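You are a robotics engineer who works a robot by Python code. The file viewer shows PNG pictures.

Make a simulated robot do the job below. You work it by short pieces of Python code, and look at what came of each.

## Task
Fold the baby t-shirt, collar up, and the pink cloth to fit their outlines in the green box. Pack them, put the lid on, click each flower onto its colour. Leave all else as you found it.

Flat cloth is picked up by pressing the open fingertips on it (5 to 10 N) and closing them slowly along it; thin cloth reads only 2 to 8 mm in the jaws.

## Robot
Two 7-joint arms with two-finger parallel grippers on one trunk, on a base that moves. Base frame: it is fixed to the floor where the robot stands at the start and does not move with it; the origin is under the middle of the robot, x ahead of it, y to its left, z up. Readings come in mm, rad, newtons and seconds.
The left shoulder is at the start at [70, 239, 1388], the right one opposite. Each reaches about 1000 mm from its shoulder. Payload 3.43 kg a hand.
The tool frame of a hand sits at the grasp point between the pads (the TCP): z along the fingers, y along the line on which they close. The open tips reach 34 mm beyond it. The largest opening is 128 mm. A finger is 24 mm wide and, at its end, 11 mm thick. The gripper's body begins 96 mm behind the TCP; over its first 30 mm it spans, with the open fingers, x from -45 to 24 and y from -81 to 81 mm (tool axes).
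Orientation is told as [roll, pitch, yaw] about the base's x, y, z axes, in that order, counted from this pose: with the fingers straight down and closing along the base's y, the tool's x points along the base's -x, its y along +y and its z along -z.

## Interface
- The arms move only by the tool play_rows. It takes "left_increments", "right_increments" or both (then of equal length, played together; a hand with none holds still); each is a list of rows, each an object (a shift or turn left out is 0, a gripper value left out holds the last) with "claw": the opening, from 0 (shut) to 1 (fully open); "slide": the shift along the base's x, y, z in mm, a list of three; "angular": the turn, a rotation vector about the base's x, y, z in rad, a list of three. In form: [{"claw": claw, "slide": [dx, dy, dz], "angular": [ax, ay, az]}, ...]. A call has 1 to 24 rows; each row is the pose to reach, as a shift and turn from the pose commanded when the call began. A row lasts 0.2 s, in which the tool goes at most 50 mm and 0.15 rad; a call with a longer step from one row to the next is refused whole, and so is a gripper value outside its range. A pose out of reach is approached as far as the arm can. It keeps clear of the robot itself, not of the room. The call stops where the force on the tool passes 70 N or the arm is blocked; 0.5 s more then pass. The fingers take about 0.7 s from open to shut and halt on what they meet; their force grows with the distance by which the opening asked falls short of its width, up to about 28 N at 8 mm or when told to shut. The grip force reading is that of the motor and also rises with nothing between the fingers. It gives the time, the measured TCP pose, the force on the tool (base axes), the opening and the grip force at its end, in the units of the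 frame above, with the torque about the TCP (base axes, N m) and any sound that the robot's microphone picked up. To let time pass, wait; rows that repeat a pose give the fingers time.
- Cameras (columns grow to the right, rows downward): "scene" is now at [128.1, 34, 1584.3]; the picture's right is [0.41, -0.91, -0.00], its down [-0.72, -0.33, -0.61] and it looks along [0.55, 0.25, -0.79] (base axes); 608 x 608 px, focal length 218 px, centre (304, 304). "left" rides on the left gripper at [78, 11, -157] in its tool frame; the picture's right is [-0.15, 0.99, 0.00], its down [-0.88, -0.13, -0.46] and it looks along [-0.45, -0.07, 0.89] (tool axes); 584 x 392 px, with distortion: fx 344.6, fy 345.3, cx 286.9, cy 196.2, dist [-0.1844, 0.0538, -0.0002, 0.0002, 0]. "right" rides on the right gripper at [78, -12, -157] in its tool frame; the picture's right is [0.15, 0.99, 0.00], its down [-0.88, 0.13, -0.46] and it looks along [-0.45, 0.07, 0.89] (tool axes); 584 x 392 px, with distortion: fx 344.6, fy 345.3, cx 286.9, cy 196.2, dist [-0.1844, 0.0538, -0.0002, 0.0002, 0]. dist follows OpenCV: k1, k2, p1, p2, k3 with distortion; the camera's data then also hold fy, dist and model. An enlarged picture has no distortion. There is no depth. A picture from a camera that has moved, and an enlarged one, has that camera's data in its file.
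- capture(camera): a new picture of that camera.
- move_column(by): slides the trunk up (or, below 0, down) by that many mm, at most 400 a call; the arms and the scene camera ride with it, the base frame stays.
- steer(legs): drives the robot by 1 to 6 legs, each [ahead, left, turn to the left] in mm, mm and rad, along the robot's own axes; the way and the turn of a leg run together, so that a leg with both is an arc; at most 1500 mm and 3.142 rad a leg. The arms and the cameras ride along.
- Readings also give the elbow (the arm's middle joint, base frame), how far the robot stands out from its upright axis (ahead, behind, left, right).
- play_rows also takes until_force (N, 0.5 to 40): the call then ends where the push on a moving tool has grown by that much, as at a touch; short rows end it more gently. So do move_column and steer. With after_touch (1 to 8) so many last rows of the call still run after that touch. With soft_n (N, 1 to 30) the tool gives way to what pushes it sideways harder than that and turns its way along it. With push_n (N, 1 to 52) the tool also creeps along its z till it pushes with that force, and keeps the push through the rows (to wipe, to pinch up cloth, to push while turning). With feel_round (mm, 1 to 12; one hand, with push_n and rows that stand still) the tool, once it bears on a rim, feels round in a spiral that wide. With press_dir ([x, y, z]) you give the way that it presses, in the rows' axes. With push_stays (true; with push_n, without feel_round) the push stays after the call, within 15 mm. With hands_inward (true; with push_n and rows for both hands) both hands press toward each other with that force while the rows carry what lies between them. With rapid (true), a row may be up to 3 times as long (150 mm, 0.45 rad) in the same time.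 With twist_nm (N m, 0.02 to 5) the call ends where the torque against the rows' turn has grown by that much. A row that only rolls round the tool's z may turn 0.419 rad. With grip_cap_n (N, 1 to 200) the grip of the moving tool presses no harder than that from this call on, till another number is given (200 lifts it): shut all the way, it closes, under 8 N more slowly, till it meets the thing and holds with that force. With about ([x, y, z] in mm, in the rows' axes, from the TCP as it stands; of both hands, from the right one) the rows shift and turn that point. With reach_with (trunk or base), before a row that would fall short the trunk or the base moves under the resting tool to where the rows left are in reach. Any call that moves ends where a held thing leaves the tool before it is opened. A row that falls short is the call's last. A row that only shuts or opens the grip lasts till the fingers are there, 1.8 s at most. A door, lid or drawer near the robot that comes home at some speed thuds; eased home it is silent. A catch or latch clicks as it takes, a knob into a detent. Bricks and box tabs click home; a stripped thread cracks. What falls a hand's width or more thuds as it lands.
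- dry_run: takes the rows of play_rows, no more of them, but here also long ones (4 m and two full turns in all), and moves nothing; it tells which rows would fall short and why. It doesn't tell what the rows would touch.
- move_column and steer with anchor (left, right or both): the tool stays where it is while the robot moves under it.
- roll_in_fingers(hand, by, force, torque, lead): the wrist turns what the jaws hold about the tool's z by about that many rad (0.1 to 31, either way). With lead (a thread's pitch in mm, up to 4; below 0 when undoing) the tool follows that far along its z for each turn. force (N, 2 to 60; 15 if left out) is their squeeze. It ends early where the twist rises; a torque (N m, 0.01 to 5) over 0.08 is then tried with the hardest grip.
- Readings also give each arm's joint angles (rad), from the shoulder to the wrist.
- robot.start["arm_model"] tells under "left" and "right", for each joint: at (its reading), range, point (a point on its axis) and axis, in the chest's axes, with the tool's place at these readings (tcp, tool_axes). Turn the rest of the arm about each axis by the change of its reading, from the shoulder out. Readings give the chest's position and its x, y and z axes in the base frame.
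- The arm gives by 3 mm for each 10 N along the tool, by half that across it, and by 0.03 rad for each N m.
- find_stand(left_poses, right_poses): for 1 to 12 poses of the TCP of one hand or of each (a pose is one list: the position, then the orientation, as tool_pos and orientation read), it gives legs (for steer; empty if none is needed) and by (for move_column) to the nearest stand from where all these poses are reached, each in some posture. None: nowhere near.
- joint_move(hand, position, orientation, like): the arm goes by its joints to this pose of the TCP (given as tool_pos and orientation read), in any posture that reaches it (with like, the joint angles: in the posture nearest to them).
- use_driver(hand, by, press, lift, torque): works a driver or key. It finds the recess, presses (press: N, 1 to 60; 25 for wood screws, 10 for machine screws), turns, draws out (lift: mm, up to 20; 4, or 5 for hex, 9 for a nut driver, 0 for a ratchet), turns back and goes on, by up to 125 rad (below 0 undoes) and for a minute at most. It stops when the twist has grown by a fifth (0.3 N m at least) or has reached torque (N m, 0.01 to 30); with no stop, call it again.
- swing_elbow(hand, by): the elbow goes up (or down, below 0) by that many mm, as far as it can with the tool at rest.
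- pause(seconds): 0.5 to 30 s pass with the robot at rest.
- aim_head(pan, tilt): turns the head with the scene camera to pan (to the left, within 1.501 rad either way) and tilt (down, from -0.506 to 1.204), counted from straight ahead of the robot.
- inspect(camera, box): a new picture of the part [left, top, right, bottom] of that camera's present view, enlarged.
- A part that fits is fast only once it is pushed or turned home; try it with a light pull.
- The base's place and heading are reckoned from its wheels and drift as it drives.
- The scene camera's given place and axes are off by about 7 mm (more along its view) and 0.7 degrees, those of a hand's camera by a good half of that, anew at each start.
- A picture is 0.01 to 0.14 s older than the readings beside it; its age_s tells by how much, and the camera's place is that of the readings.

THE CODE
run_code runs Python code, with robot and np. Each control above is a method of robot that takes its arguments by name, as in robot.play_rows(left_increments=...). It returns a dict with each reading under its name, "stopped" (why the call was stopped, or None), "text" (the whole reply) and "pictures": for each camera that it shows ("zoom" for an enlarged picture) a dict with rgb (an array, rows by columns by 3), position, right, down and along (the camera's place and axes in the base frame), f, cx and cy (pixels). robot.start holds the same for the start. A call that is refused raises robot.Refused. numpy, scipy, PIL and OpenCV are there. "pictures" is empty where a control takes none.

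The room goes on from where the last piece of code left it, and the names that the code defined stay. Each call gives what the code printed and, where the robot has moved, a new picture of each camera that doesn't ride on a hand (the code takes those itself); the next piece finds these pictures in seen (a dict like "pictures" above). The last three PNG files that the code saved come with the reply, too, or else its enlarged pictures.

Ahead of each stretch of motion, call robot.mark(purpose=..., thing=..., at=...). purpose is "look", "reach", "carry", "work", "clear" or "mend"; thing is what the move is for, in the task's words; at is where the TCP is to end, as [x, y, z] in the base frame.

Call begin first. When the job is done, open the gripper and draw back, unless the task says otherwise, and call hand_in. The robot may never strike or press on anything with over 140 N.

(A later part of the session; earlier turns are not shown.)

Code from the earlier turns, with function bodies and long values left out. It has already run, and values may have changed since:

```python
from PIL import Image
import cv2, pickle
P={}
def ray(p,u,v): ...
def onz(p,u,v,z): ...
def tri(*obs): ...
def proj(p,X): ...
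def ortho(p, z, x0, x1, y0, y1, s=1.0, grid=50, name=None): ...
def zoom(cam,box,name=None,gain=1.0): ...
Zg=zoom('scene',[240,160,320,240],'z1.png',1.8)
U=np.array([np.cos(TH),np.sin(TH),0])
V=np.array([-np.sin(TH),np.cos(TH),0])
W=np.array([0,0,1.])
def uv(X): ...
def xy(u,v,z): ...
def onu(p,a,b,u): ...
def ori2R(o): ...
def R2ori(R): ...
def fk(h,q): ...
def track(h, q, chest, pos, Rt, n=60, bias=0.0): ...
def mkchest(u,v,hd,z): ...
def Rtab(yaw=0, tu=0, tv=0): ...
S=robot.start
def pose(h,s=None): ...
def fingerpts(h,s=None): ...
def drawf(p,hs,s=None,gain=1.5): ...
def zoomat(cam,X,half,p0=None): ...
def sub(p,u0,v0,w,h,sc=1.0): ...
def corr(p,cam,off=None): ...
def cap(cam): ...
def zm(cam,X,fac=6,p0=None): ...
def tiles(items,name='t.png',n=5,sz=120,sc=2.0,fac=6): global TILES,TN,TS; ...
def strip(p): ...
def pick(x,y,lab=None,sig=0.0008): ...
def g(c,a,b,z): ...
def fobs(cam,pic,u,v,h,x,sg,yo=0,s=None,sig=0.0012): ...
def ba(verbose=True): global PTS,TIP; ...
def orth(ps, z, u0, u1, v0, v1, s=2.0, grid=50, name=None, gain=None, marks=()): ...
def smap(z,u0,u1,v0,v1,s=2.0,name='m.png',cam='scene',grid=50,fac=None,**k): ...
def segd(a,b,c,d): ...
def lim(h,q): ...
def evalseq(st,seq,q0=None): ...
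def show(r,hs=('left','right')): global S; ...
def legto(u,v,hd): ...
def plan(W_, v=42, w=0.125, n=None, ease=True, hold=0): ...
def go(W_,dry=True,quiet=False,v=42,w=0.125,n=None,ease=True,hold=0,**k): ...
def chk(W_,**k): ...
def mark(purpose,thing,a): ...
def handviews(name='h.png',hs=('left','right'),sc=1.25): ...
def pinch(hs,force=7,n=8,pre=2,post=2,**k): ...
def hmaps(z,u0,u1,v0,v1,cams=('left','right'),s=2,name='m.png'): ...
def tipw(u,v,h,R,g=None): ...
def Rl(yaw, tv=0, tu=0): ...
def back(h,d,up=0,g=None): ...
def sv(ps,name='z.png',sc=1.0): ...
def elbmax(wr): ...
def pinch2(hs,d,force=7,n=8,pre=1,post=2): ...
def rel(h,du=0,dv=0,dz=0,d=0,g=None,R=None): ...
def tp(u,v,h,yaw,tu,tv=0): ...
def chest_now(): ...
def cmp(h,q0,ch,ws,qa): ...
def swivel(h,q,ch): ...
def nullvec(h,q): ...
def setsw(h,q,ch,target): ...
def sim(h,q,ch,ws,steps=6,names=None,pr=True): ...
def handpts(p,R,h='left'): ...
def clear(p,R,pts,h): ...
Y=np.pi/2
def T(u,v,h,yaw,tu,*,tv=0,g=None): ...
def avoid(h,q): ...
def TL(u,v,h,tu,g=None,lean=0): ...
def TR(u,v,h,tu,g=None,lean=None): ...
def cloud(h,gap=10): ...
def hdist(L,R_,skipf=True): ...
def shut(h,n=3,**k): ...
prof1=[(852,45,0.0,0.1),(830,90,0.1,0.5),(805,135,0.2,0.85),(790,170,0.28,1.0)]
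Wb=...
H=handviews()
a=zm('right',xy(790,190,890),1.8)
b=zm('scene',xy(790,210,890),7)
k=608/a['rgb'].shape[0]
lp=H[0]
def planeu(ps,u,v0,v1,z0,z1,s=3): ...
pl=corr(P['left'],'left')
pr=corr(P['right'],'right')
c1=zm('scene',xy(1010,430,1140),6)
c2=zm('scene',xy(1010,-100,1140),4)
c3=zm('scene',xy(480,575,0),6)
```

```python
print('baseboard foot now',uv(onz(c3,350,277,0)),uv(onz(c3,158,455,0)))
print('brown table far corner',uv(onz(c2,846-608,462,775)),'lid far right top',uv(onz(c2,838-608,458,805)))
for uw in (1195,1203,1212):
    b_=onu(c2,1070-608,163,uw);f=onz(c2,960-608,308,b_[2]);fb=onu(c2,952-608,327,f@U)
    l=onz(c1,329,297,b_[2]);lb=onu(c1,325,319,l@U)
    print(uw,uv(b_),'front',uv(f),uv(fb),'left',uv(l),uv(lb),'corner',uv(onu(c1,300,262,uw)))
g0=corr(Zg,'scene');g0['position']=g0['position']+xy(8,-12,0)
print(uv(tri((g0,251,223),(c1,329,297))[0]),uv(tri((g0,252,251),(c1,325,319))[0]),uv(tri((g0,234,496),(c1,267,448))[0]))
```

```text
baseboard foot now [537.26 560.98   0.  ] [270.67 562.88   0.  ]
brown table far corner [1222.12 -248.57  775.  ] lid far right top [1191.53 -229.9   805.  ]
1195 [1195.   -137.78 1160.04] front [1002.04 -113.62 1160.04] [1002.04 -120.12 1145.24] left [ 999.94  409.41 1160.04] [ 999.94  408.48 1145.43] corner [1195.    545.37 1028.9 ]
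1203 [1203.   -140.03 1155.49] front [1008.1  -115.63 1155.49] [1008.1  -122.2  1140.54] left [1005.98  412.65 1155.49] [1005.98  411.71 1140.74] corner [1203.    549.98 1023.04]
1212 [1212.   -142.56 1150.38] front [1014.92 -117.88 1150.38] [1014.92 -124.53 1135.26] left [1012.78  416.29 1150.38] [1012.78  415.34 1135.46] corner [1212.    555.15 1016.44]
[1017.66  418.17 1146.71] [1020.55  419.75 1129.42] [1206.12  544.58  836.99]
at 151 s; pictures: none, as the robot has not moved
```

```python
SHELF=(1015,1117,1150);WALLV=572
def both(pr_,dv=48,ll=0.05,lr=0.58,dh=-2):
    return {'left':[T(u_,v_+dv,h_+dh,Y,t,tv=ll) for u_,v_,h_,t in pr_],'right':[T(u_,v_-dv,h_,Y,t,tv=lr) for u_,v_,h_,t in pr_]}
Wp=both([(890,215,200,0.7)])
print(hdist(Wp['left'][0],Wp['right'][0]))
ch=chest_now();ch6=(ch[0]-115*W,ch[1])
prof=[(950,330,212,0.9),(1005,444,208,1.05),(1090,444,176,1.18),(1170,444,153,1.2),(1168,444,130,1.13),(1128,444,100,0.95),(1087,444,66,0.72),(1050,444,36,0.48),(1030,444,22,0.35),(1000,444,110,0.35)]
Wc=both(prof)
for h in ('left','right'):
    q=sim(h,S[h+'_joint angles'],ch,Wp[h])
    q=track(h,q,ch6,xy(*Wp[h][0][0]),Wp[h][0][1])[0];print('after column',q,swivel(h,q,ch6),uv(ch6[1]@fk(h,q)[2][3]+ch6[0]))
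    if h=='left':
        q=setsw(h,q,ch6,0.3);print('after swing',q,uv(ch6[1]@fk(h,q)[2][3]+ch6[0]))
    sim(h,q,ch6,Wc[h])
```

```text
33
0       e0/0.00 (6, 0.58) sw 0.78 elb [ 465.  455. 1090.] maxv 467 wr [ 716.  249. 1184.] shelf 146 wall 52 [ 0.61  0.32 -0.97  1.89  0.23 -1.43  2.28]
after column [ 0.76  0.29 -0.89  2.03  0.36 -1.69  2.28] 0.7646194042689278 [ 514.5   461.62 1015.1 ]
after swing [ 0.53  0.03 -0.55  2.03  0.11 -1.79  1.86] [494.03 344.47 947.78]
0       e0/0.00 (2, 0.58) sw 0.36 elb [472. 408. 955.] maxv 408 wr [ 739.  364. 1158.] shelf 115 wall 99 [ 0.54  0.18 -0.39  1.9   0.25 -1.42  1.74]
1       e0/0.00 (2, 0.68) sw 0.42 elb [466. 456. 976.] maxv 456 wr [ 771.  478. 1120.] shelf 81 wall 26 [ 0.59  0.28 -0.29  1.62  0.43 -1.05  1.57]
2       e0/0.00 (2, 0.59) sw 0.37 elb [513. 428. 993.] maxv 450 wr [ 841.  478. 1057.] shelf 40 wall 26 [ 0.68  0.18 -0.33  1.25  0.45 -0.67  1.45]
3       e0/0.00 (2, 0.49) sw 0.42 elb [ 589.  411. 1061.] maxv 426 wr [ 919.  478. 1029.] shelf 37 wall 26 [ 0.9   0.09 -0.43  0.72  0.67 -0.38  1.25]
4       e0/0.00 (2, 0.48) sw 0.43 elb [ 597.  408. 1070.] maxv 411 wr [ 924.  478. 1023.] shelf 45 wall 26 [ 0.93  0.08 -0.44  0.65  0.67 -0.41  1.24]
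5       e0/0.00 (2, 0.52) sw 0.43 elb [ 576.  418. 1050.] maxv 418 wr [ 909.  478. 1035.] shelf 57 wall 26 [ 0.87  0.12 -0.43  0.82  0.51 -0.67  1.41]
6       e0/0.00 (2, 0.53) sw 0.47 elb [ 576.  424. 1053.] maxv 424 wr [ 909.  478. 1047.] shelf 65 wall 26 [ 0.88  0.13 -0.46  0.85  0.47 -0.92  1.46]
7       e0/0.00 (2, 0.51) sw 0.50 elb [ 593.  421. 1073.] maxv 425 wr [ 926.  478. 1053.] shelf 48 wall 26 [ 0.94  0.11 -0.5   0.75  0.47 -1.11  1.45]
8       e0/0.00 (2, 0.49) sw 0.51 elb [ 608.  415. 1091.] maxv 421 wr [ 938.  478. 1053.] shelf 38 wall 26 [ 0.99  0.09 -0.52  0.63  0.48 -1.19  1.43]
9       e0/0.00 (6, 0.51) sw 0.53 elb [ 577.  451. 1075.] maxv 451 wr [ 908.  478. 1141.] shelf 25 wall 26 [ 0.94  0.19 -0.5   1.05  0.49 -1.5   1.54]
0       e0/0.00 (4, 0.44) sw 0.81 elb [ 667. -300. 1070.] maxv -283 wr [ 744.   19. 1153.] shelf 125 wall 439 [ 0.4   0.51 -0.85  2.07  0.18 -1.16 -0.37]
after column [ 0.57  0.5  -0.79  2.25  0.33 -1.46 -0.36] 0.8003154673397979 [ 719.71 -275.1   987.8 ]
0       e0/0.00 (4, 0.57) sw 0.74 elb [ 738. -172.  992.] maxv -172 wr [ 773.  134. 1132.] shelf 90 wall 324 [ 0.69  0.28 -0.91  1.94  0.09 -1.31 -0.42]
1       e0/0.00 (2, 0.47) sw 0.71 elb [ 739.  -72. 1015.] maxv -72 wr [ 809.  248. 1100.] shelf 54 wall 210 [ 0.8   0.07 -0.98  1.51 -0.1  -1.07 -0.41]
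2       e0/0.00 (2, 0.45) sw 0.75 elb [ 747.  -62. 1028.] maxv -62 wr [ 881.  248. 1042.] shelf 35 wall 210 [ 0.83  0.05 -0.97  1.19 -0.24 -0.74 -0.36]
3       e0/0.00 (2, 0.37) sw 0.77 elb [ 759.  -19. 1068.] maxv -19 wr [ 959.  248. 1015.] shelf 36 wall 210 [ 0.94 -0.03 -0.94  0.76 -0.3  -0.43 -0.29]
4       e0/0.00 (2, 0.36) sw 0.80 elb [ 760.  -13. 1072.] maxv -13 wr [ 964.  248. 1006.] shelf 45 wall 210 [ 0.96 -0.04 -0.96  0.7  -0.19 -0.41 -0.32]
5       e0/0.00 (2, 0.4) sw 0.85 elb [ 762.  -32. 1062.] maxv -18 wr [ 944.  248. 1011.] shelf 58 wall 210 [ 0.94  0.   -1.02  0.84  0.1  -0.56 -0.42]
6       e0/0.00 (2, 0.42) sw 0.86 elb [ 763.  -38. 1061.] maxv -34 wr [ 938.  248. 1016.] shelf 65 wall 210 [ 0.93  0.01 -1.04  0.89  0.38 -0.68 -0.51]
7       e0/0.00 (2, 0.4) sw 0.84 elb [ 763.  -33. 1063.] maxv -33 wr [ 946.  248. 1016.] shelf 60 wall 210 [ 0.94  0.   -1.01  0.85  0.66 -0.77 -0.61]
8       e0/0.00 (2, 0.39) sw 0.81 elb [ 761.  -26. 1066.] maxv -26 wr [ 953.  248. 1014.] shelf 58 wall 210 [ 0.94 -0.01 -0.98  0.8   0.79 -0.82 -0.67]
9       e0/0.00 (2, 0.47) sw 0.83 elb [ 780.  -57. 1073.] maxv -34 wr [ 923.  248. 1102.] shelf 30 wall 210 [ 0.96  0.07 -0.98  1.15  0.71 -1.06 -0.46]
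at 151 s; pictures: none, as the robot has not moved
```

```python
BOX=dict(u0=966,u1=1196,v0=168,v1=541,top=849,dv=338,dtop=829)
def boxd(h,w_,gap=10):
    A=uv(xy(*w_[0])+cloud(h,gap+8)@w_[1].T);B=BOX
    walls=[((B['u0'],B['v0'],780),(B['u0']+3,B['v1'],B['top'])),((B['u1']-3,B['v0'],780),(B['u1'],B['v1'],B['top'])),((B['u0'],B['v0'],780),(B['u1'],B['v0']+3,B['top'])),((B['u0'],B['v1']-3,780),(B['u1'],B['v1'],B['top'])),((B['u0'],B['dv']-2,780),(B['u1'],B['dv']+2,B['dtop']))]
    return round(min(np.linalg.norm(np.maximum(0,np.maximum(np.array(a)-A,A-np.array(b))),axis=1).min() for a,b in walls))
prof=[(950,330,212,0.9),(1005,444,208,1.05),(1090,444,176,1.18),(1170,444,153,1.2),(1168,444,130,1.08),(1128,444,100,0.85),(1087,444,66,0.6),(1050,444,37,0.42),(1030,444,23,0.33),(1005,444,100,0.33)]
Wc=both(prof)
for h in Wc:print(h,[boxd(h,w_) for w_ in Wc[h]])
chk(Wp,v=30)
mark('carry','baby t-shirt',Wp['left'][0][0])
r=go(Wp,v=30)
r=robot.move_column(by=-115,anchor='both');show(r)
r=robot.swing_elbow(hand='left',by=-65);show(r,('left',))
print(swivel('left',S['left_joint angles'],chest_now()))
for h in Wc:sim(h,S[h+'_joint angles'],chest_now(),Wc[h])
```

```text
left [128, 122, 83, 55, 50, 37, 34, 34, 23, 28]
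right [125, 123, 69, 67, 49, 47, 30, 23, 16, 27]
5 rows every row is in reach
5 rows
t 152.3 stopped: None | base [286.6, 46.6, 0.494] chest z 1417.2
  left [ 867.6  260.8 1003.8] z-axis [ 0.64  0.05 -0.77] x-axis [ 0.03 -1.   -0.04] F [-0.5 -1.  -2.2] gap 8.0 gf 10.6 elb [ 464.  456. 1089.] q [ 0.61  0.32 -0.98  1.91  0.22 -1.44  2.29]
  right [ 871.2  148.4 1001.3] z-axis [ 0.54  0.55 -0.64] x-axis [ 0.35 -0.84 -0.42] F [-0.7  0.2 -0.3] gap 9.1 gf 28.0 elb [ 666. -301. 1071.] q [ 0.4   0.52 -0.85  2.09  0.17 -1.17 -0.37]
  > left joints allow a turn about the tool's z of: [6.283, -1.396]
  > right joints allow a turn about the tool's z of: [2.094, -4.189]
t 154.5 stopped: None | base [286.6, 46.5, 0.494] chest z 1305.1
  left [ 868.1  261.  1004.5] z-axis [ 0.64  0.05 -0.77] x-axis [ 0.03 -1.   -0.04] F [ 0.4 -0.7 -2.3] gap 8.0 gf 10.7 elb [ 514.  463. 1018.] q [ 0.76  0.29 -0.9   2.05  0.36 -1.7   2.29]
  right [ 872.   148.6 1002.1] z-axis [ 0.54  0.55 -0.64] x-axis [ 0.35 -0.84 -0.42] F [-0.4  0.4  0.2] gap 9.1 gf 27.6 elb [ 718. -275.  989.] q [ 0.56  0.5  -0.79  2.27  0.33 -1.46 -0.36]
t 156.0 stopped: None | base [286.6, 46.6, 0.494] chest z 1303.3
  left [ 868.2  261.2 1003.6] z-axis [ 0.64  0.05 -0.76] x-axis [ 0.03 -1.   -0.04] F [-0.1 -1.3 -1.5] gap 8.0 gf 10.5 elb [495. 359. 953.] q [ 0.55  0.07 -0.59  2.05  0.14 -1.79  1.92]
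0.3593336652467947
0       e0/0.00 (6, 0.6) sw 0.42 elb [469. 423. 962.] maxv 423 wr [ 739.  364. 1158.] shelf 115 wall 84 [ 0.56  0.22 -0.44  1.9   0.27 -1.41  1.79]
1       e0/0.00 (2, 0.72) sw 0.47 elb [462. 468. 983.] maxv 468 wr [ 771.  478. 1120.] shelf 81 wall 26 [ 0.6   0.32 -0.34  1.62  0.44 -1.03  1.62]
2       e0/0.00 (2, 0.61) sw 0.43 elb [510. 438. 997.] maxv 462 wr [ 841.  478. 1057.] shelf 40 wall 26 [ 0.69  0.21 -0.38  1.25  0.45 -0.66  1.5 ]
3       e0/0.00 (2, 0.51) sw 0.48 elb [ 588.  417. 1065.] maxv 434 wr [ 919.  478. 1029.] shelf 37 wall 26 [ 0.91  0.11 -0.49  0.72  0.68 -0.36  1.3 ]
4       e0/0.00 (2, 0.49) sw 0.49 elb [ 602.  412. 1081.] maxv 416 wr [ 930.  478. 1035.] shelf 43 wall 26 [ 0.96  0.09 -0.5   0.63  0.65 -0.45  1.31]
5       e0/0.00 (2, 0.52) sw 0.52 elb [ 592.  424. 1075.] maxv 424 wr [ 925.  478. 1056.] shelf 46 wall 26 [ 0.94  0.12 -0.52  0.75  0.54 -0.75  1.45]
6       e0/0.00 (2, 0.52) sw 0.55 elb [ 602.  424. 1090.] maxv 425 wr [ 935.  478. 1067.] shelf 33 wall 26 [ 0.98  0.12 -0.56  0.7   0.54 -0.98  1.47]
7       e0/0.00 (2, 0.5) sw 0.57 elb [ 609.  420. 1099.] maxv 424 wr [ 940.  478. 1061.] shelf 31 wall 26 [ 1.01  0.1  -0.58  0.63  0.54 -1.12  1.46]
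8       e0/0.00 (2, 0.49) sw 0.58 elb [ 614.  417. 1103.] maxv 420 wr [ 943.  478. 1056.] shelf 32 wall 26 [ 1.02  0.09 -0.6   0.59  0.54 -1.18  1.45]
9       e0/0.00 (6, 0.55) sw 0.60 elb [ 583.  455. 1088.] maxv 455 wr [ 918.  478. 1133.] shelf 25 wall 26 [ 0.97  0.2  -0.58  0.98  0.55 -1.45  1.56]
0       e0/0.00 (4, 0.57) sw 0.73 elb [ 736. -171.  992.] maxv -171 wr [ 773.  134. 1132.] shelf 90 wall 324 [ 0.69  0.28 -0.91  1.94  0.09 -1.31 -0.42]
1       e0/0.00 (2, 0.46) sw 0.71 elb [ 738.  -71. 1015.] maxv -71 wr [ 809.  248. 1100.] shelf 54 wall 210 [ 0.79  0.06 -0.97  1.51 -0.1  -1.07 -0.41]
2       e0/0.00 (2, 0.45) sw 0.75 elb [ 746.  -62. 1028.] maxv -62 wr [ 881.  248. 1042.] shelf 35 wall 210 [ 0.83  0.05 -0.97  1.19 -0.24 -0.74 -0.36]
3       e0/0.00 (2, 0.37) sw 0.77 elb [ 759.  -19. 1068.] maxv -19 wr [ 959.  248. 1015.] shelf 36 wall 210 [ 0.94 -0.04 -0.93  0.76 -0.3  -0.43 -0.29]
4       e0/0.00 (2, 0.36) sw 0.83 elb [ 765.  -14. 1080.] maxv -14 wr [ 969.  248. 1016.] shelf 44 wall 210 [ 0.98 -0.04 -0.99  0.7  -0.06 -0.43 -0.38]
5       e0/0.00 (2, 0.4) sw 0.88 elb [ 771.  -29. 1078.] maxv -18 wr [ 958.  248. 1029.] shelf 43 wall 210 [ 0.98  0.   -1.04  0.81  0.3  -0.59 -0.5 ]
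6       e0/0.00 (2, 0.4) sw 0.88 elb [ 772.  -29. 1079.] maxv -29 wr [ 959.  248. 1032.] shelf 39 wall 210 [ 0.98  0.   -1.03  0.82  0.59 -0.71 -0.61]
7       e0/0.00 (2, 0.39) sw 0.84 elb [ 766.  -26. 1073.] maxv -26 wr [ 958.  248. 1023.] shelf 40 wall 210 [ 0.96 -0.01 -1.    0.8   0.75 -0.79 -0.66]
8       e0/0.00 (2, 0.38) sw 0.82 elb [ 763.  -24. 1070.] maxv -24 wr [ 957.  248. 1017.] shelf 49 wall 210 [ 0.95 -0.02 -0.99  0.78  0.82 -0.83 -0.69]
9       e0/0.00 (2, 0.46) sw 0.84 elb [ 780.  -54. 1076.] maxv -31 wr [ 932.  248. 1094.] shelf 24 wall 210 [ 0.97  0.06 -0.99  1.1   0.75 -1.04 -0.49]
at 156 s; pictures: scene
```

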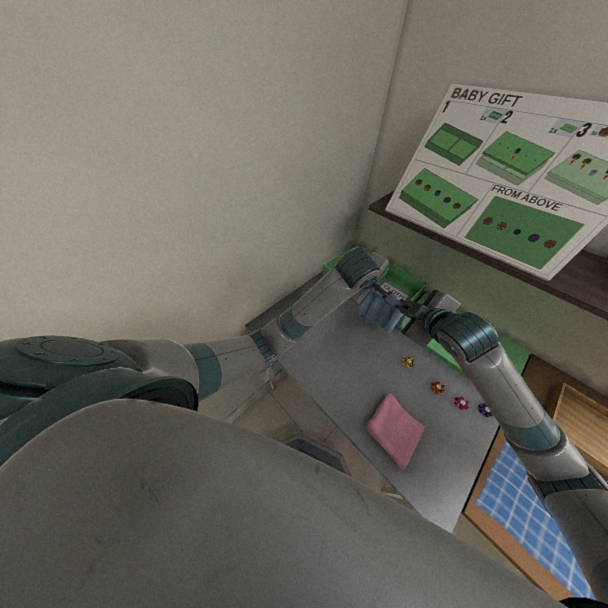

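```python
W_={h:Wc[h][:2] for h in Wc}
mark('carry','baby t-shirt',W_['left'][-1][0])
r=go(W_,v=26)
H=handviews()
a=zm('right',xy(1005,440,900),1.6);b=zm('scene',xy(1020,440,880),6)
sv([a,b],'z.png')
```

```text
11 rows
t 159.7 stopped: None | base [286.6, 46.6, 0.494] chest z 1302.9
  left [ 975.5  490.  1002.7] z-axis [ 0.87  0.05 -0.49] x-axis [ 0.04 -1.   -0.03] F [ 0.2 -2.2 -5.6] gap 8.0 gf 9.5 elb [460. 467. 979.] q [ 0.59  0.31 -0.34  1.64  0.42 -1.04  1.62]
  right [ 980.9  376.8 1002.4] z-axis [ 0.73  0.55 -0.41] x-axis [ 0.48 -0.83 -0.27] F [0.2 1.4 0. ] gap 9.1 gf 28.0 elb [ 737.  -74. 1013.] q [ 0.79  0.07 -0.97  1.54 -0.11 -1.07 -0.42]
  > left joints allow a turn about the tool's z of: [6.283, -1.92]
  > right joints allow a turn about the tool's z of: [1.222, -4.189]
at 161 s; pictures: scene, h.png, z.png
```

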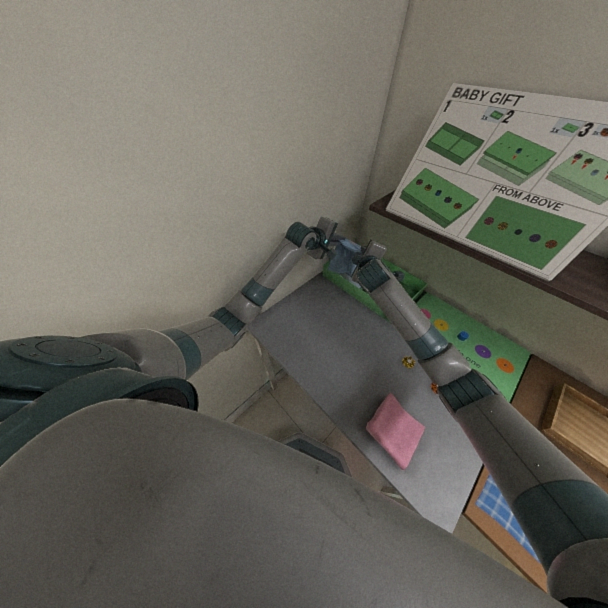

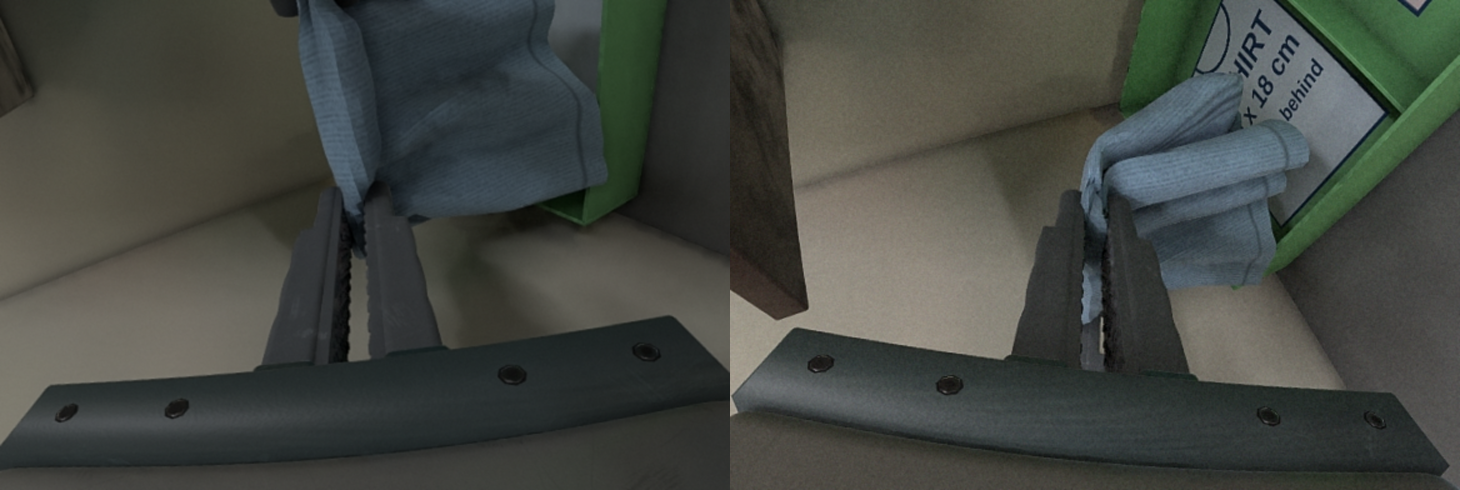

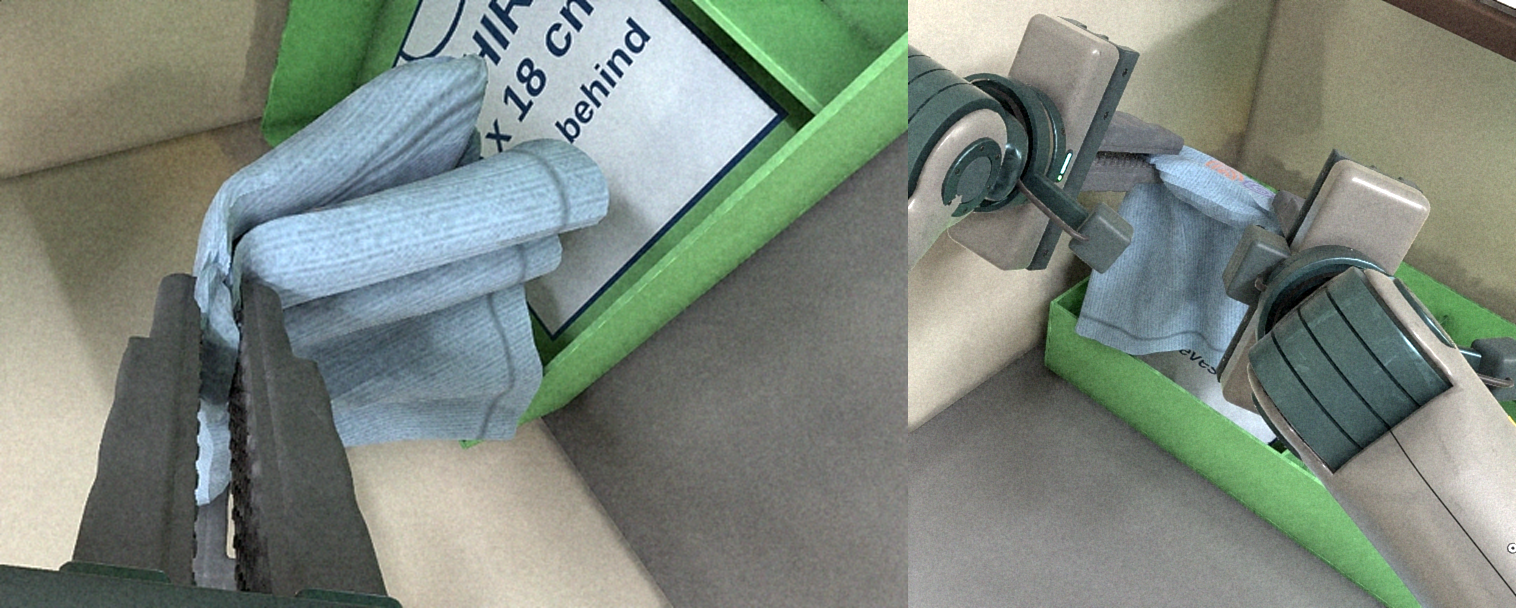

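```python
r=robot.pause(seconds=0.6);show(r);print(S['left_torque'],S['right_torque'])
lp=cap('left');k=608/a['rgb'].shape[0]
for nm_,obs in [('hemL',[(a,517/k,438/k),(b,1077-908,332),(H[0],606/1.25,181/1.25)]),('hemMid',[(a,543/k,372/k),(b,1135-908,355),(H[0],597/1.25,97/1.25)]),('rimNL',[(b,1050-908,300),(H[0],583/1.25,224/1.25)])]:
    X,e=tri(*obs);print(nm_,uv(X),e)
print('outline NL',uv(onz(a,553/k,340/k,783)),'NR',uv(onz(a,786/k,112/k,783)))
sv([zm('left',xy(975,500,860),3),zm('scene',xy(975,500,870),12)],'z.png')
rp=H[1];print('shelf corner',uv(tri((rp,(808-730)/1.25,310/1.25),(c1,325,319))[0]),uv(tri((rp,(778-730)/1.25,319/1.25),(c1,329,297))[0]))
```

```text
t 164.1 stopped: None | base [286.6, 46.5, 0.494] chest z 1302.9
  left [ 975.4  490.1 1002.7] z-axis [ 0.87  0.05 -0.49] x-axis [ 0.04 -1.   -0.03] F [ 0.1 -2.1 -5.7] gap 8.0 gf 10.0 elb [460. 467. 979.] q [ 0.59  0.31 -0.34  1.64  0.42 -1.04  1.62]
  right [ 980.5  376.9 1002.6] z-axis [ 0.73  0.55 -0.41] x-axis [ 0.48 -0.83 -0.27] F [-0.   1.5 -0.3] gap 9.1 gf 28.0 elb [ 737.  -74. 1013.] q [ 0.79  0.07 -0.97  1.54 -0.11 -1.07 -0.42]
[0.2, -0.78, 0.08] [-0.01, 0.16, 0.01]
hemL [963.69 510.69 842.08] [2.4, 0.6, 1.9]
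hemMid [972.73 463.3  847.5 ] [0.4, 1.1, 1.0]
rimNL [982.99 552.07 833.48] [1.8, 1.8]
outline NL [1000.71  518.    783.  ] NR [998.86 372.18 783.  ]
shelf corner [1018.04  419.12 1130.3 ] [1018.67  419.99 1145.39]
at 165 s; pictures: scene, z.png
```

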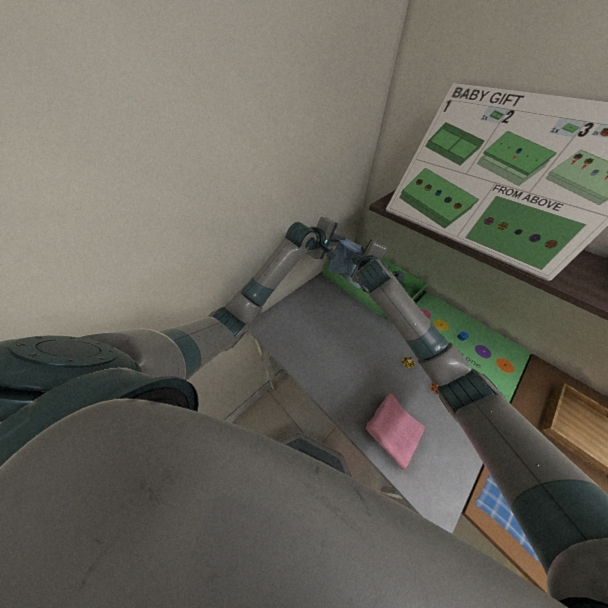

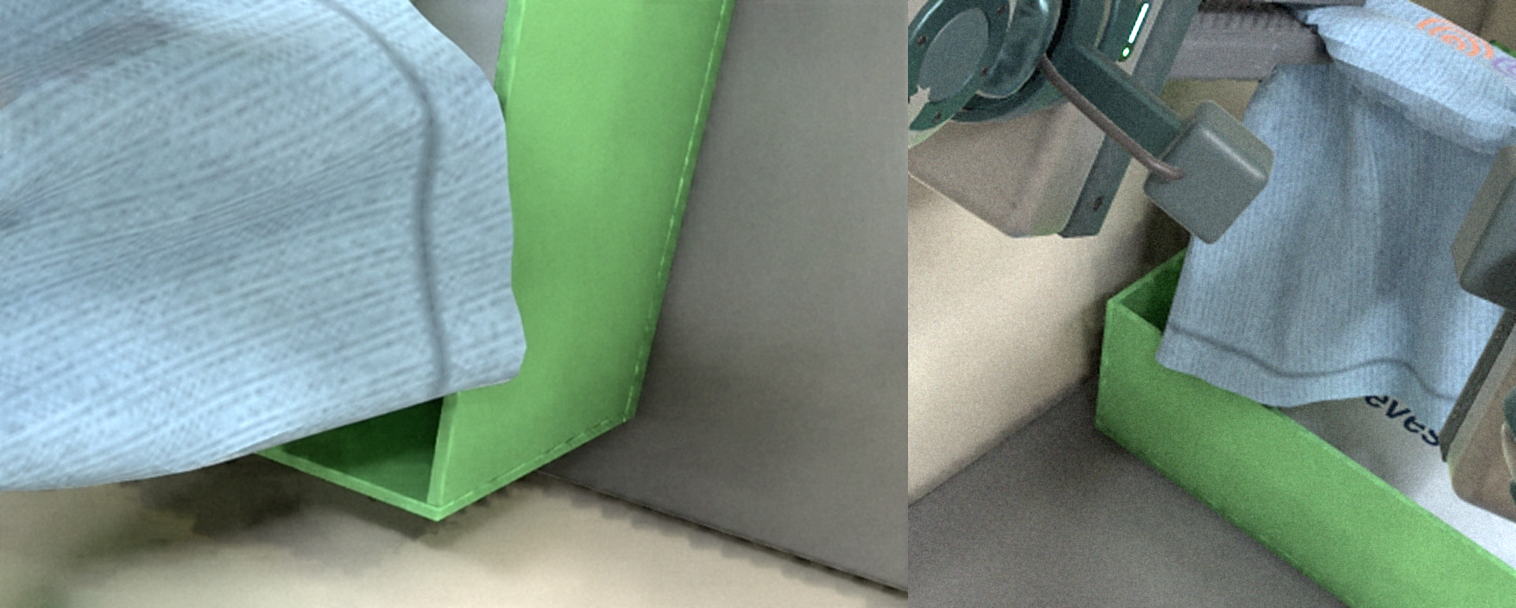

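```python
SHELF=(1015,1127,1150)
prof=[(1060,443,196,1.15),(1120,443,174,1.2),(1172,443,158,1.2)]
W_=both(prof,dv=47.5)
for h in W_:sim(h,S[h+'_joint angles'],chest_now(),W_[h])
mark('carry','baby t-shirt',W_['left'][-1][0])
r=go(W_,v=20);print(S['left_torque'],S['right_torque'])
H=handviews()
a=zm('right',xy(1160,440,870),1.6);b=zm('left',xy(1160,440,870),1.4)
sv([a,b],'z.png',0.85)
```

```text
0       e0/0.00 (2, 0.65) sw 0.43 elb [491. 448. 987.] maxv 464 wr [ 814.  477. 1084.] shelf 47 wall 27 [ 0.65  0.24 -0.35  1.42  0.42 -0.8   1.56]
1       e0/0.00 (2, 0.57) sw 0.42 elb [ 536.  431. 1013.] maxv 444 wr [ 869.  477. 1050.] shelf 41 wall 27 [ 0.75  0.17 -0.39  1.11  0.48 -0.57  1.46]
2       e0/0.00 (2, 0.5) sw 0.46 elb [ 589.  417. 1064.] maxv 428 wr [ 921.  477. 1034.] shelf 42 wall 27 [ 0.91  0.1  -0.47  0.73  0.65 -0.38  1.32]
0       e0/0.00 (2, 0.47) sw 0.74 elb [ 746.  -70. 1023.] maxv -70 wr [ 854.  248. 1068.] shelf 39 wall 210 [ 0.82  0.07 -0.97  1.34 -0.19 -0.87 -0.4 ]
1       e0/0.00 (2, 0.44) sw 0.76 elb [ 753.  -52. 1039.] maxv -52 wr [ 909.  248. 1036.] shelf 39 wall 210 [ 0.87  0.04 -0.96  1.08 -0.25 -0.65 -0.35]
2       e0/0.00 (2, 0.38) sw 0.77 elb [ 761.  -21. 1069.] maxv -21 wr [ 961.  248. 1020.] shelf 41 wall 210 [ 0.95 -0.03 -0.93  0.78 -0.28 -0.44 -0.31]
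10 rows
t 168.2 stopped: None | base [286.6, 46.5, 0.494] chest z 1302.9
  left [1140.7  489.6  948.9] z-axis [ 0.93  0.05 -0.37] x-axis [ 0.05 -1.   -0.02] F [ 0.6 -1.9 -5.9] gap 8.0 gf 10.5 elb [ 584.  414. 1057.] q [ 0.89  0.1  -0.43  0.78  0.61 -0.41  1.32]
  right [1145.5  376.6  947.8] z-axis [ 0.78  0.54 -0.31] x-axis [ 0.51 -0.84 -0.2 ] F [-0.1  1.3  0.5] gap 9.1 gf 27.8 elb [ 760.  -27. 1064.] q [ 0.93 -0.01 -0.93  0.82 -0.27 -0.47 -0.33]
  > left joints allow a turn about the tool's z of: [6.283, -2.793]
  > right joints allow a turn about the tool's z of: [1.92, -4.014]
[0.2, -0.83, 0.11] [-0.11, 0.26, -0.04]
at 169 s; pictures: scene, h.png, z.png
```

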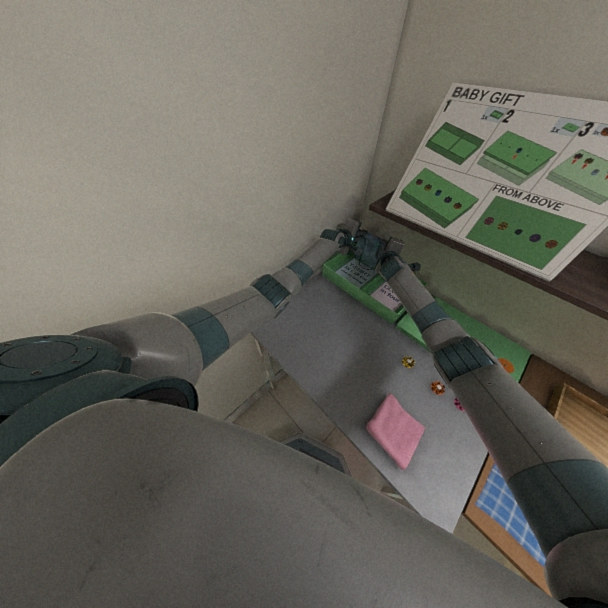

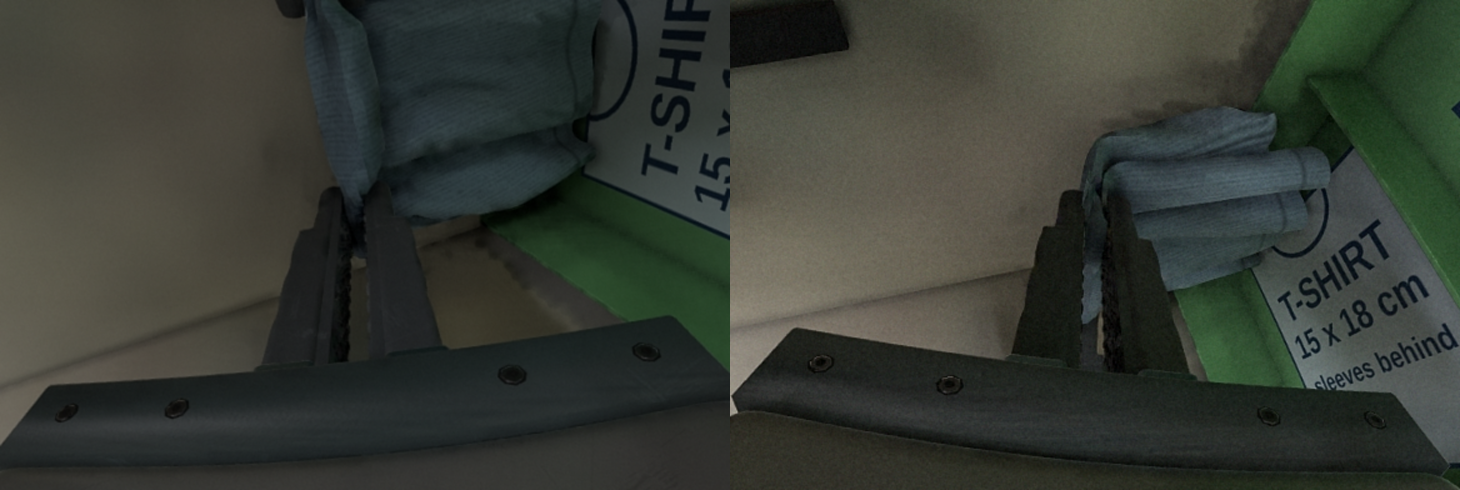

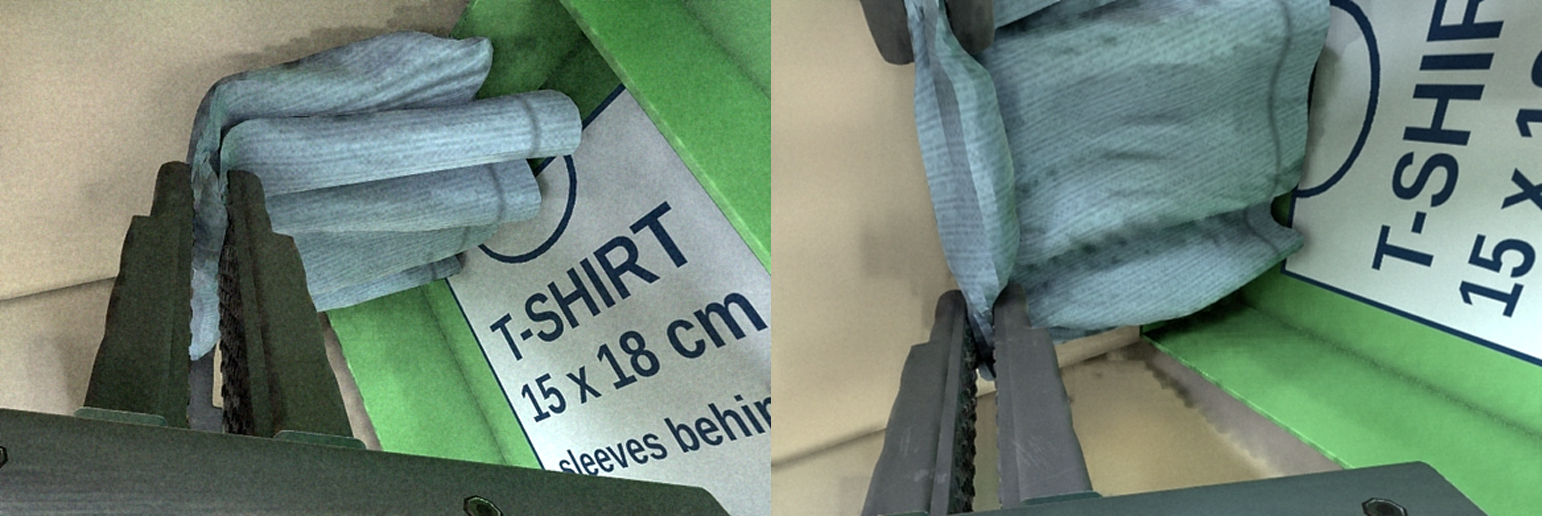

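```python
prof=[(1166,441.5,136,1.08),(1130,441.5,104,0.85),(1089,441.5,68,0.6),(1052,441.5,38,0.42),(1032,441.5,23,0.33)]
W_=both(prof,dv=47.5)
for h in W_:sim(h,S[h+'_joint angles'],chest_now(),W_[h]);print([boxd(h,w_) for w_ in W_[h]])
mark('carry','baby t-shirt',W_['left'][-1][0])
r=go(W_,v=16,w=0.08);print(S['left_torque'],S['right_torque'])
H=handviews()
hmaps(800,940,1230,320,570,cams=('left','right'),name='m2.png',s=2.5);
sv([zm('scene',xy(1080,440,800),7)],'z.png',1.2)
```

```text
0       e0/0.00 (2, 0.48) sw 0.42 elb [ 598.  411. 1070.] maxv 414 wr [ 928.  475. 1041.] shelf 45 wall 29 [ 0.93  0.08 -0.44  0.71  0.58 -0.5   1.34]
1       e0/0.00 (2, 0.5) sw 0.45 elb [ 594.  418. 1071.] maxv 418 wr [ 928.  475. 1060.] shelf 48 wall 29 [ 0.93  0.1  -0.46  0.77  0.49 -0.78  1.44]
2       e0/0.00 (2, 0.5) sw 0.49 elb [ 604.  419. 1085.] maxv 420 wr [ 937.  475. 1068.] shelf 36 wall 29 [ 0.97  0.1  -0.5   0.72  0.48 -1.01  1.45]
3       e0/0.00 (2, 0.49) sw 0.51 elb [ 611.  416. 1093.] maxv 419 wr [ 942.  475. 1062.] shelf 35 wall 29 [ 1.    0.09 -0.52  0.65  0.48 -1.14  1.45]
4       e0/0.00 (2, 0.48) sw 0.52 elb [ 615.  413. 1098.] maxv 415 wr [ 945.  475. 1056.] shelf 36 wall 29 [ 1.01  0.08 -0.54  0.6   0.48 -1.2   1.44]
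[57, 41, 37, 37, 25]
0       e0/0.00 (2, 0.39) sw 0.82 elb [ 768.  -22. 1074.] maxv -22 wr [ 967.  246. 1022.] shelf 47 wall 212 [ 0.97 -0.02 -0.97  0.77 -0.05 -0.47 -0.41]
1       e0/0.00 (2, 0.41) sw 0.86 elb [ 773.  -32. 1075.] maxv -25 wr [ 960.  246. 1033.] shelf 47 wall 212 [ 0.97  0.01 -1.02  0.84  0.29 -0.61 -0.52]
2       e0/0.00 (2, 0.41) sw 0.85 elb [ 773.  -32. 1075.] maxv -32 wr [ 961.  246. 1034.] shelf 45 wall 212 [ 0.97  0.01 -1.01  0.84  0.58 -0.73 -0.62]
3       e0/0.00 (2, 0.4) sw 0.82 elb [ 767.  -28. 1070.] maxv -28 wr [ 960.  246. 1024.] shelf 46 wall 212 [ 0.95 -0.   -0.98  0.82  0.73 -0.8  -0.67]
4       e0/0.00 (2, 0.39) sw 0.80 elb [ 764.  -26. 1066.] maxv -26 wr [ 959.  246. 1017.] shelf 56 wall 212 [ 0.94 -0.01 -0.96  0.8   0.8  -0.84 -0.69]
[55, 52, 32, 22, 14]
13 rows
t 172.5 stopped: None | base [286.7, 46.6, 0.494] chest z 1302.6
  left [1021.   486.   833.3] z-axis [ 0.33  0.05 -0.94] x-axis [ 0.01 -1.   -0.04] F [0.3 0.4 1.5] gap 8.4 gf 11.3 elb [ 607.  417. 1091.] q [ 0.99  0.09 -0.55  0.66  0.49 -1.22  1.46]
  right [1023.2  375.3  831.1] z-axis [ 0.28  0.55 -0.79] x-axis [ 0.19 -0.83 -0.52] F [0.6 0.1 2.6] gap 9.1 gf 27.2 elb [ 765.  -34. 1066.] q [ 0.94  0.01 -1.    0.84  0.81 -0.84 -0.66]
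  > left joints allow a turn about the tool's z of: [4.538, -1.745]
  > right joints allow a turn about the tool's z of: [3.491, -2.443]
[-0.08, -0.21, -0.05] [0.09, -0.16, -0.02]
at 173 s; pictures: scene, h.png, m2.png, z.png
```

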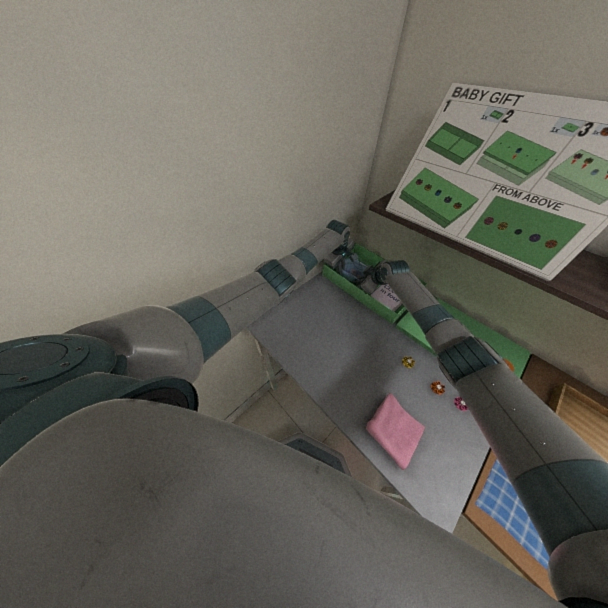

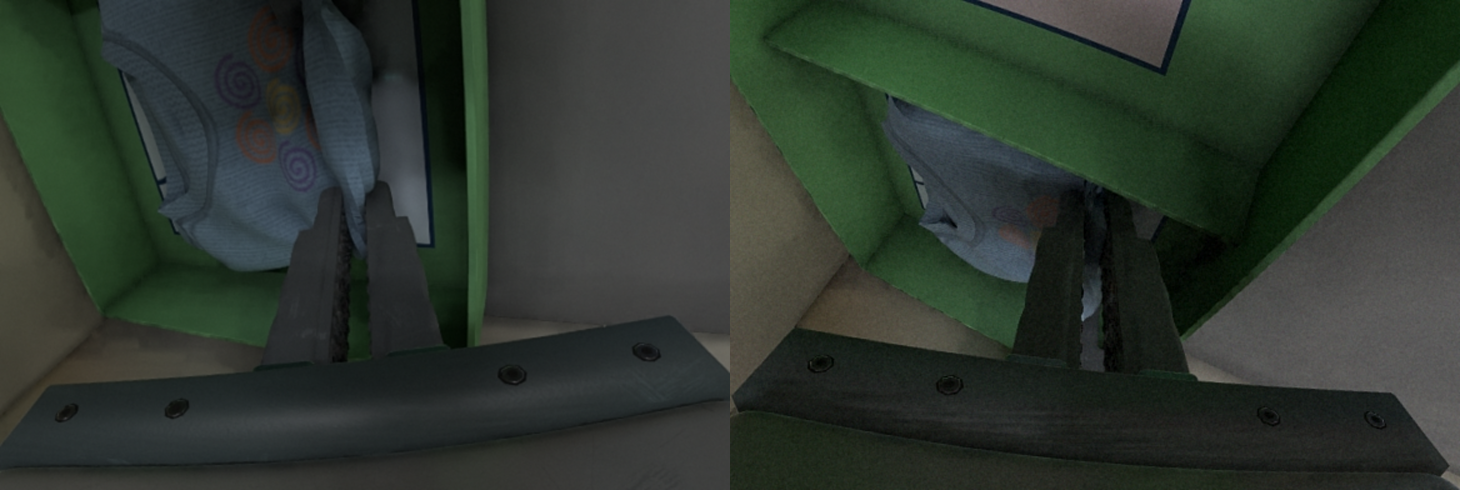

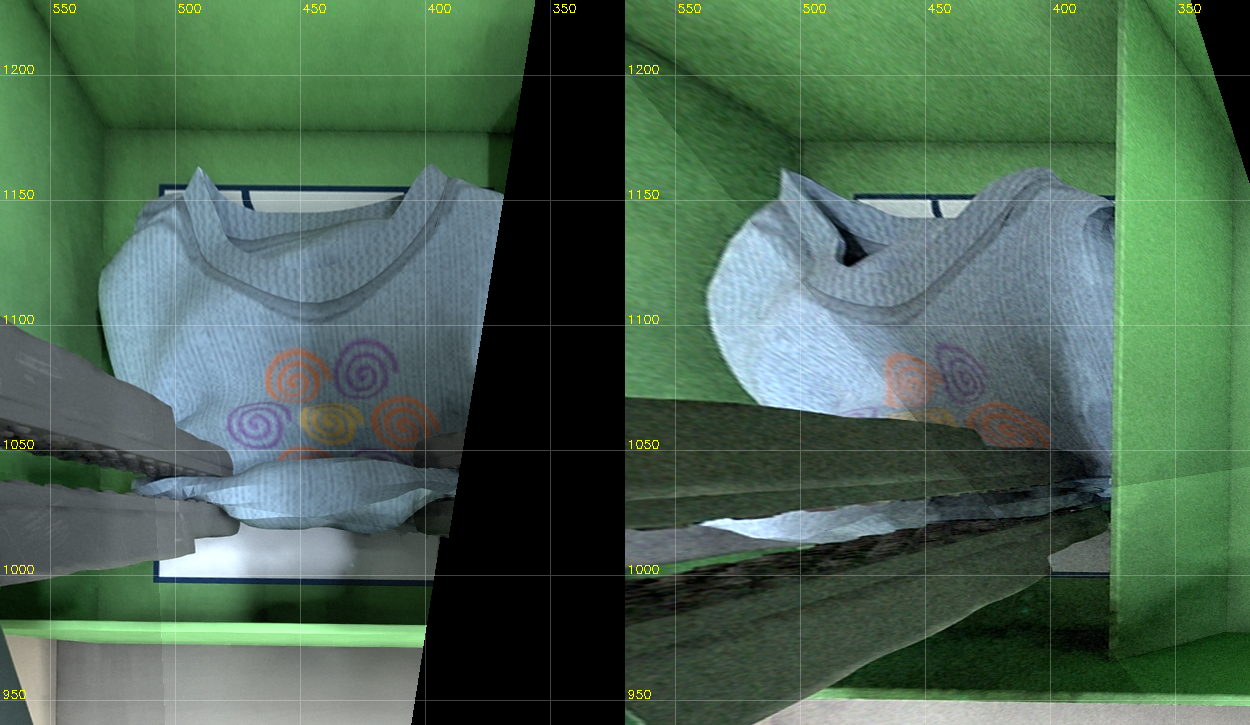

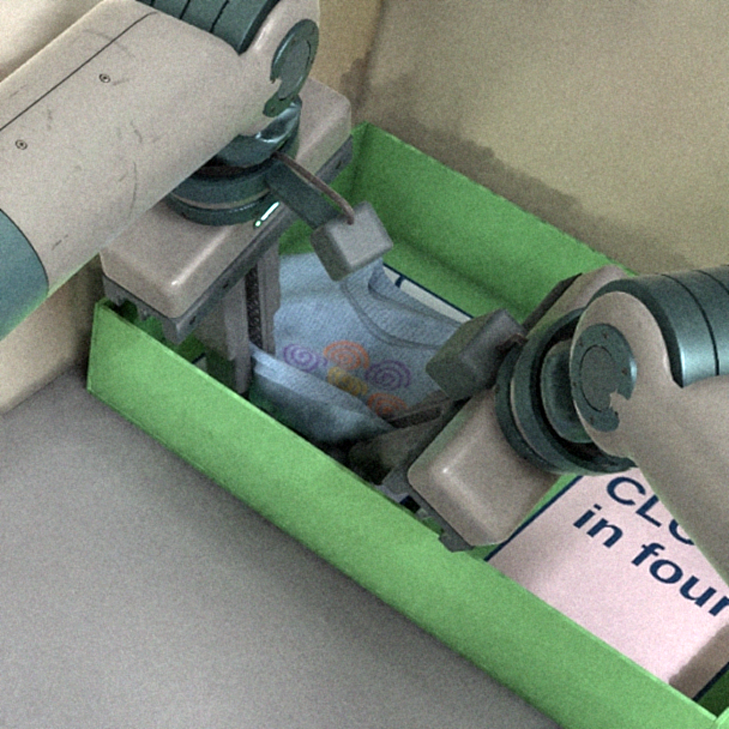

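```python
W_={'left':[back('left',0,1,19),back('left',3,1,22),back('left',45,0,24),rel('left',-25,-10,35,45,24)],'right':[back('right',0,1,19),back('right',3,1,22),back('right',45,0,24),rel('right',-25,-15,30,55,24)]}
W_={h:[(w_[0],pose(h)[1],w_[2]) for w_ in W_[h]] for h in W_}
for h in W_:sim(h,S[h+'_joint angles'],chest_now(),W_[h]);print([boxd(h,w_,w_[2]) for w_ in W_[h]])
mark('clear','baby t-shirt',W_['left'][-1][0])
r=go(W_,v=16)
H=handviews()
hmaps(800,940,1230,320,570,cams=('left','scene'),name='m2.png',s=2.5);
sv([zm('scene',xy(1080,440,800),7)],'z.png',1.2)
```

```text
0       e0/0.00 (2, 0.48) sw 0.53 elb [ 613.  414. 1097.] maxv 417 wr [ 944.  475. 1057.] shelf 38 wall 30 [ 1.01  0.08 -0.55  0.61  0.5  -1.2   1.44]
1       e0/0.00 (2, 0.49) sw 0.53 elb [ 612.  416. 1095.] maxv 416 wr [ 943.  475. 1060.] shelf 37 wall 30 [ 1.    0.09 -0.55  0.63  0.5  -1.21  1.45]
2       e0/0.00 (2, 0.54) sw 0.54 elb [ 593.  435. 1081.] maxv 435 wr [ 929.  473. 1098.] shelf 29 wall 32 [ 0.96  0.14 -0.54  0.87  0.5  -1.37  1.51]
3       e0/0.00 (6, 0.49) sw 0.55 elb [ 573.  450. 1066.] maxv 450 wr [ 904.  463. 1133.] shelf 31 wall 42 [ 0.91  0.19 -0.54  1.1   0.5  -1.52  1.58]
[21, 19, 18, 20]
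0       e0/0.00 (2, 0.4) sw 0.83 elb [ 766.  -29. 1068.] maxv -29 wr [ 958.  245. 1018.] shelf 61 wall 212 [ 0.95 -0.   -0.99  0.81  0.82 -0.83 -0.68]
1       e0/0.00 (2, 0.41) sw 0.83 elb [ 767.  -32. 1067.] maxv -29 wr [ 957.  244. 1020.] shelf 59 wall 214 [ 0.95  0.01 -0.99  0.83  0.81 -0.84 -0.67]
2       e0/0.00 (2, 0.5) sw 0.86 elb [ 778.  -73. 1059.] maxv -40 wr [ 946.  220. 1052.] shelf 40 wall 237 [ 0.93  0.1  -1.    1.07  0.77 -0.95 -0.55]
3       e0/0.00 (2, 0.59) sw 0.87 elb [ 784. -109. 1054.] maxv -80 wr [ 918.  200. 1090.] shelf 38 wall 257 [ 0.91  0.19 -0.99  1.31  0.73 -1.08 -0.43]
[14, 14, 13, 13]
8 rows
t 175.4 stopped: None | base [286.6, 46.5, 0.494] chest z 1303.6
  left [981.  475.  910.9] z-axis [ 0.33  0.05 -0.94] x-axis [ 0.01 -1.   -0.04] F [ 1.3 -0.3 -1.8] gap 22.8 gf 0.0 elb [ 568.  454. 1066.] q [ 0.91  0.21 -0.55  1.13  0.52 -1.53  1.6 ]
  right [982.4 330.6 903.4] z-axis [ 0.27  0.55 -0.79] x-axis [ 0.18 -0.84 -0.51] F [-0.1 -0.8 -0.4] gap 23.1 gf 0.2 elb [ 783. -110. 1055.] q [ 0.9   0.19 -0.99  1.33  0.73 -1.1  -0.42]
  > left joints allow a turn about the tool's z of: [4.887, -1.92]
  > right joints allow a turn about the tool's z of: [2.793, -3.84]
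at 175 s; pictures: scene, h.png, m2.png, z.png
```

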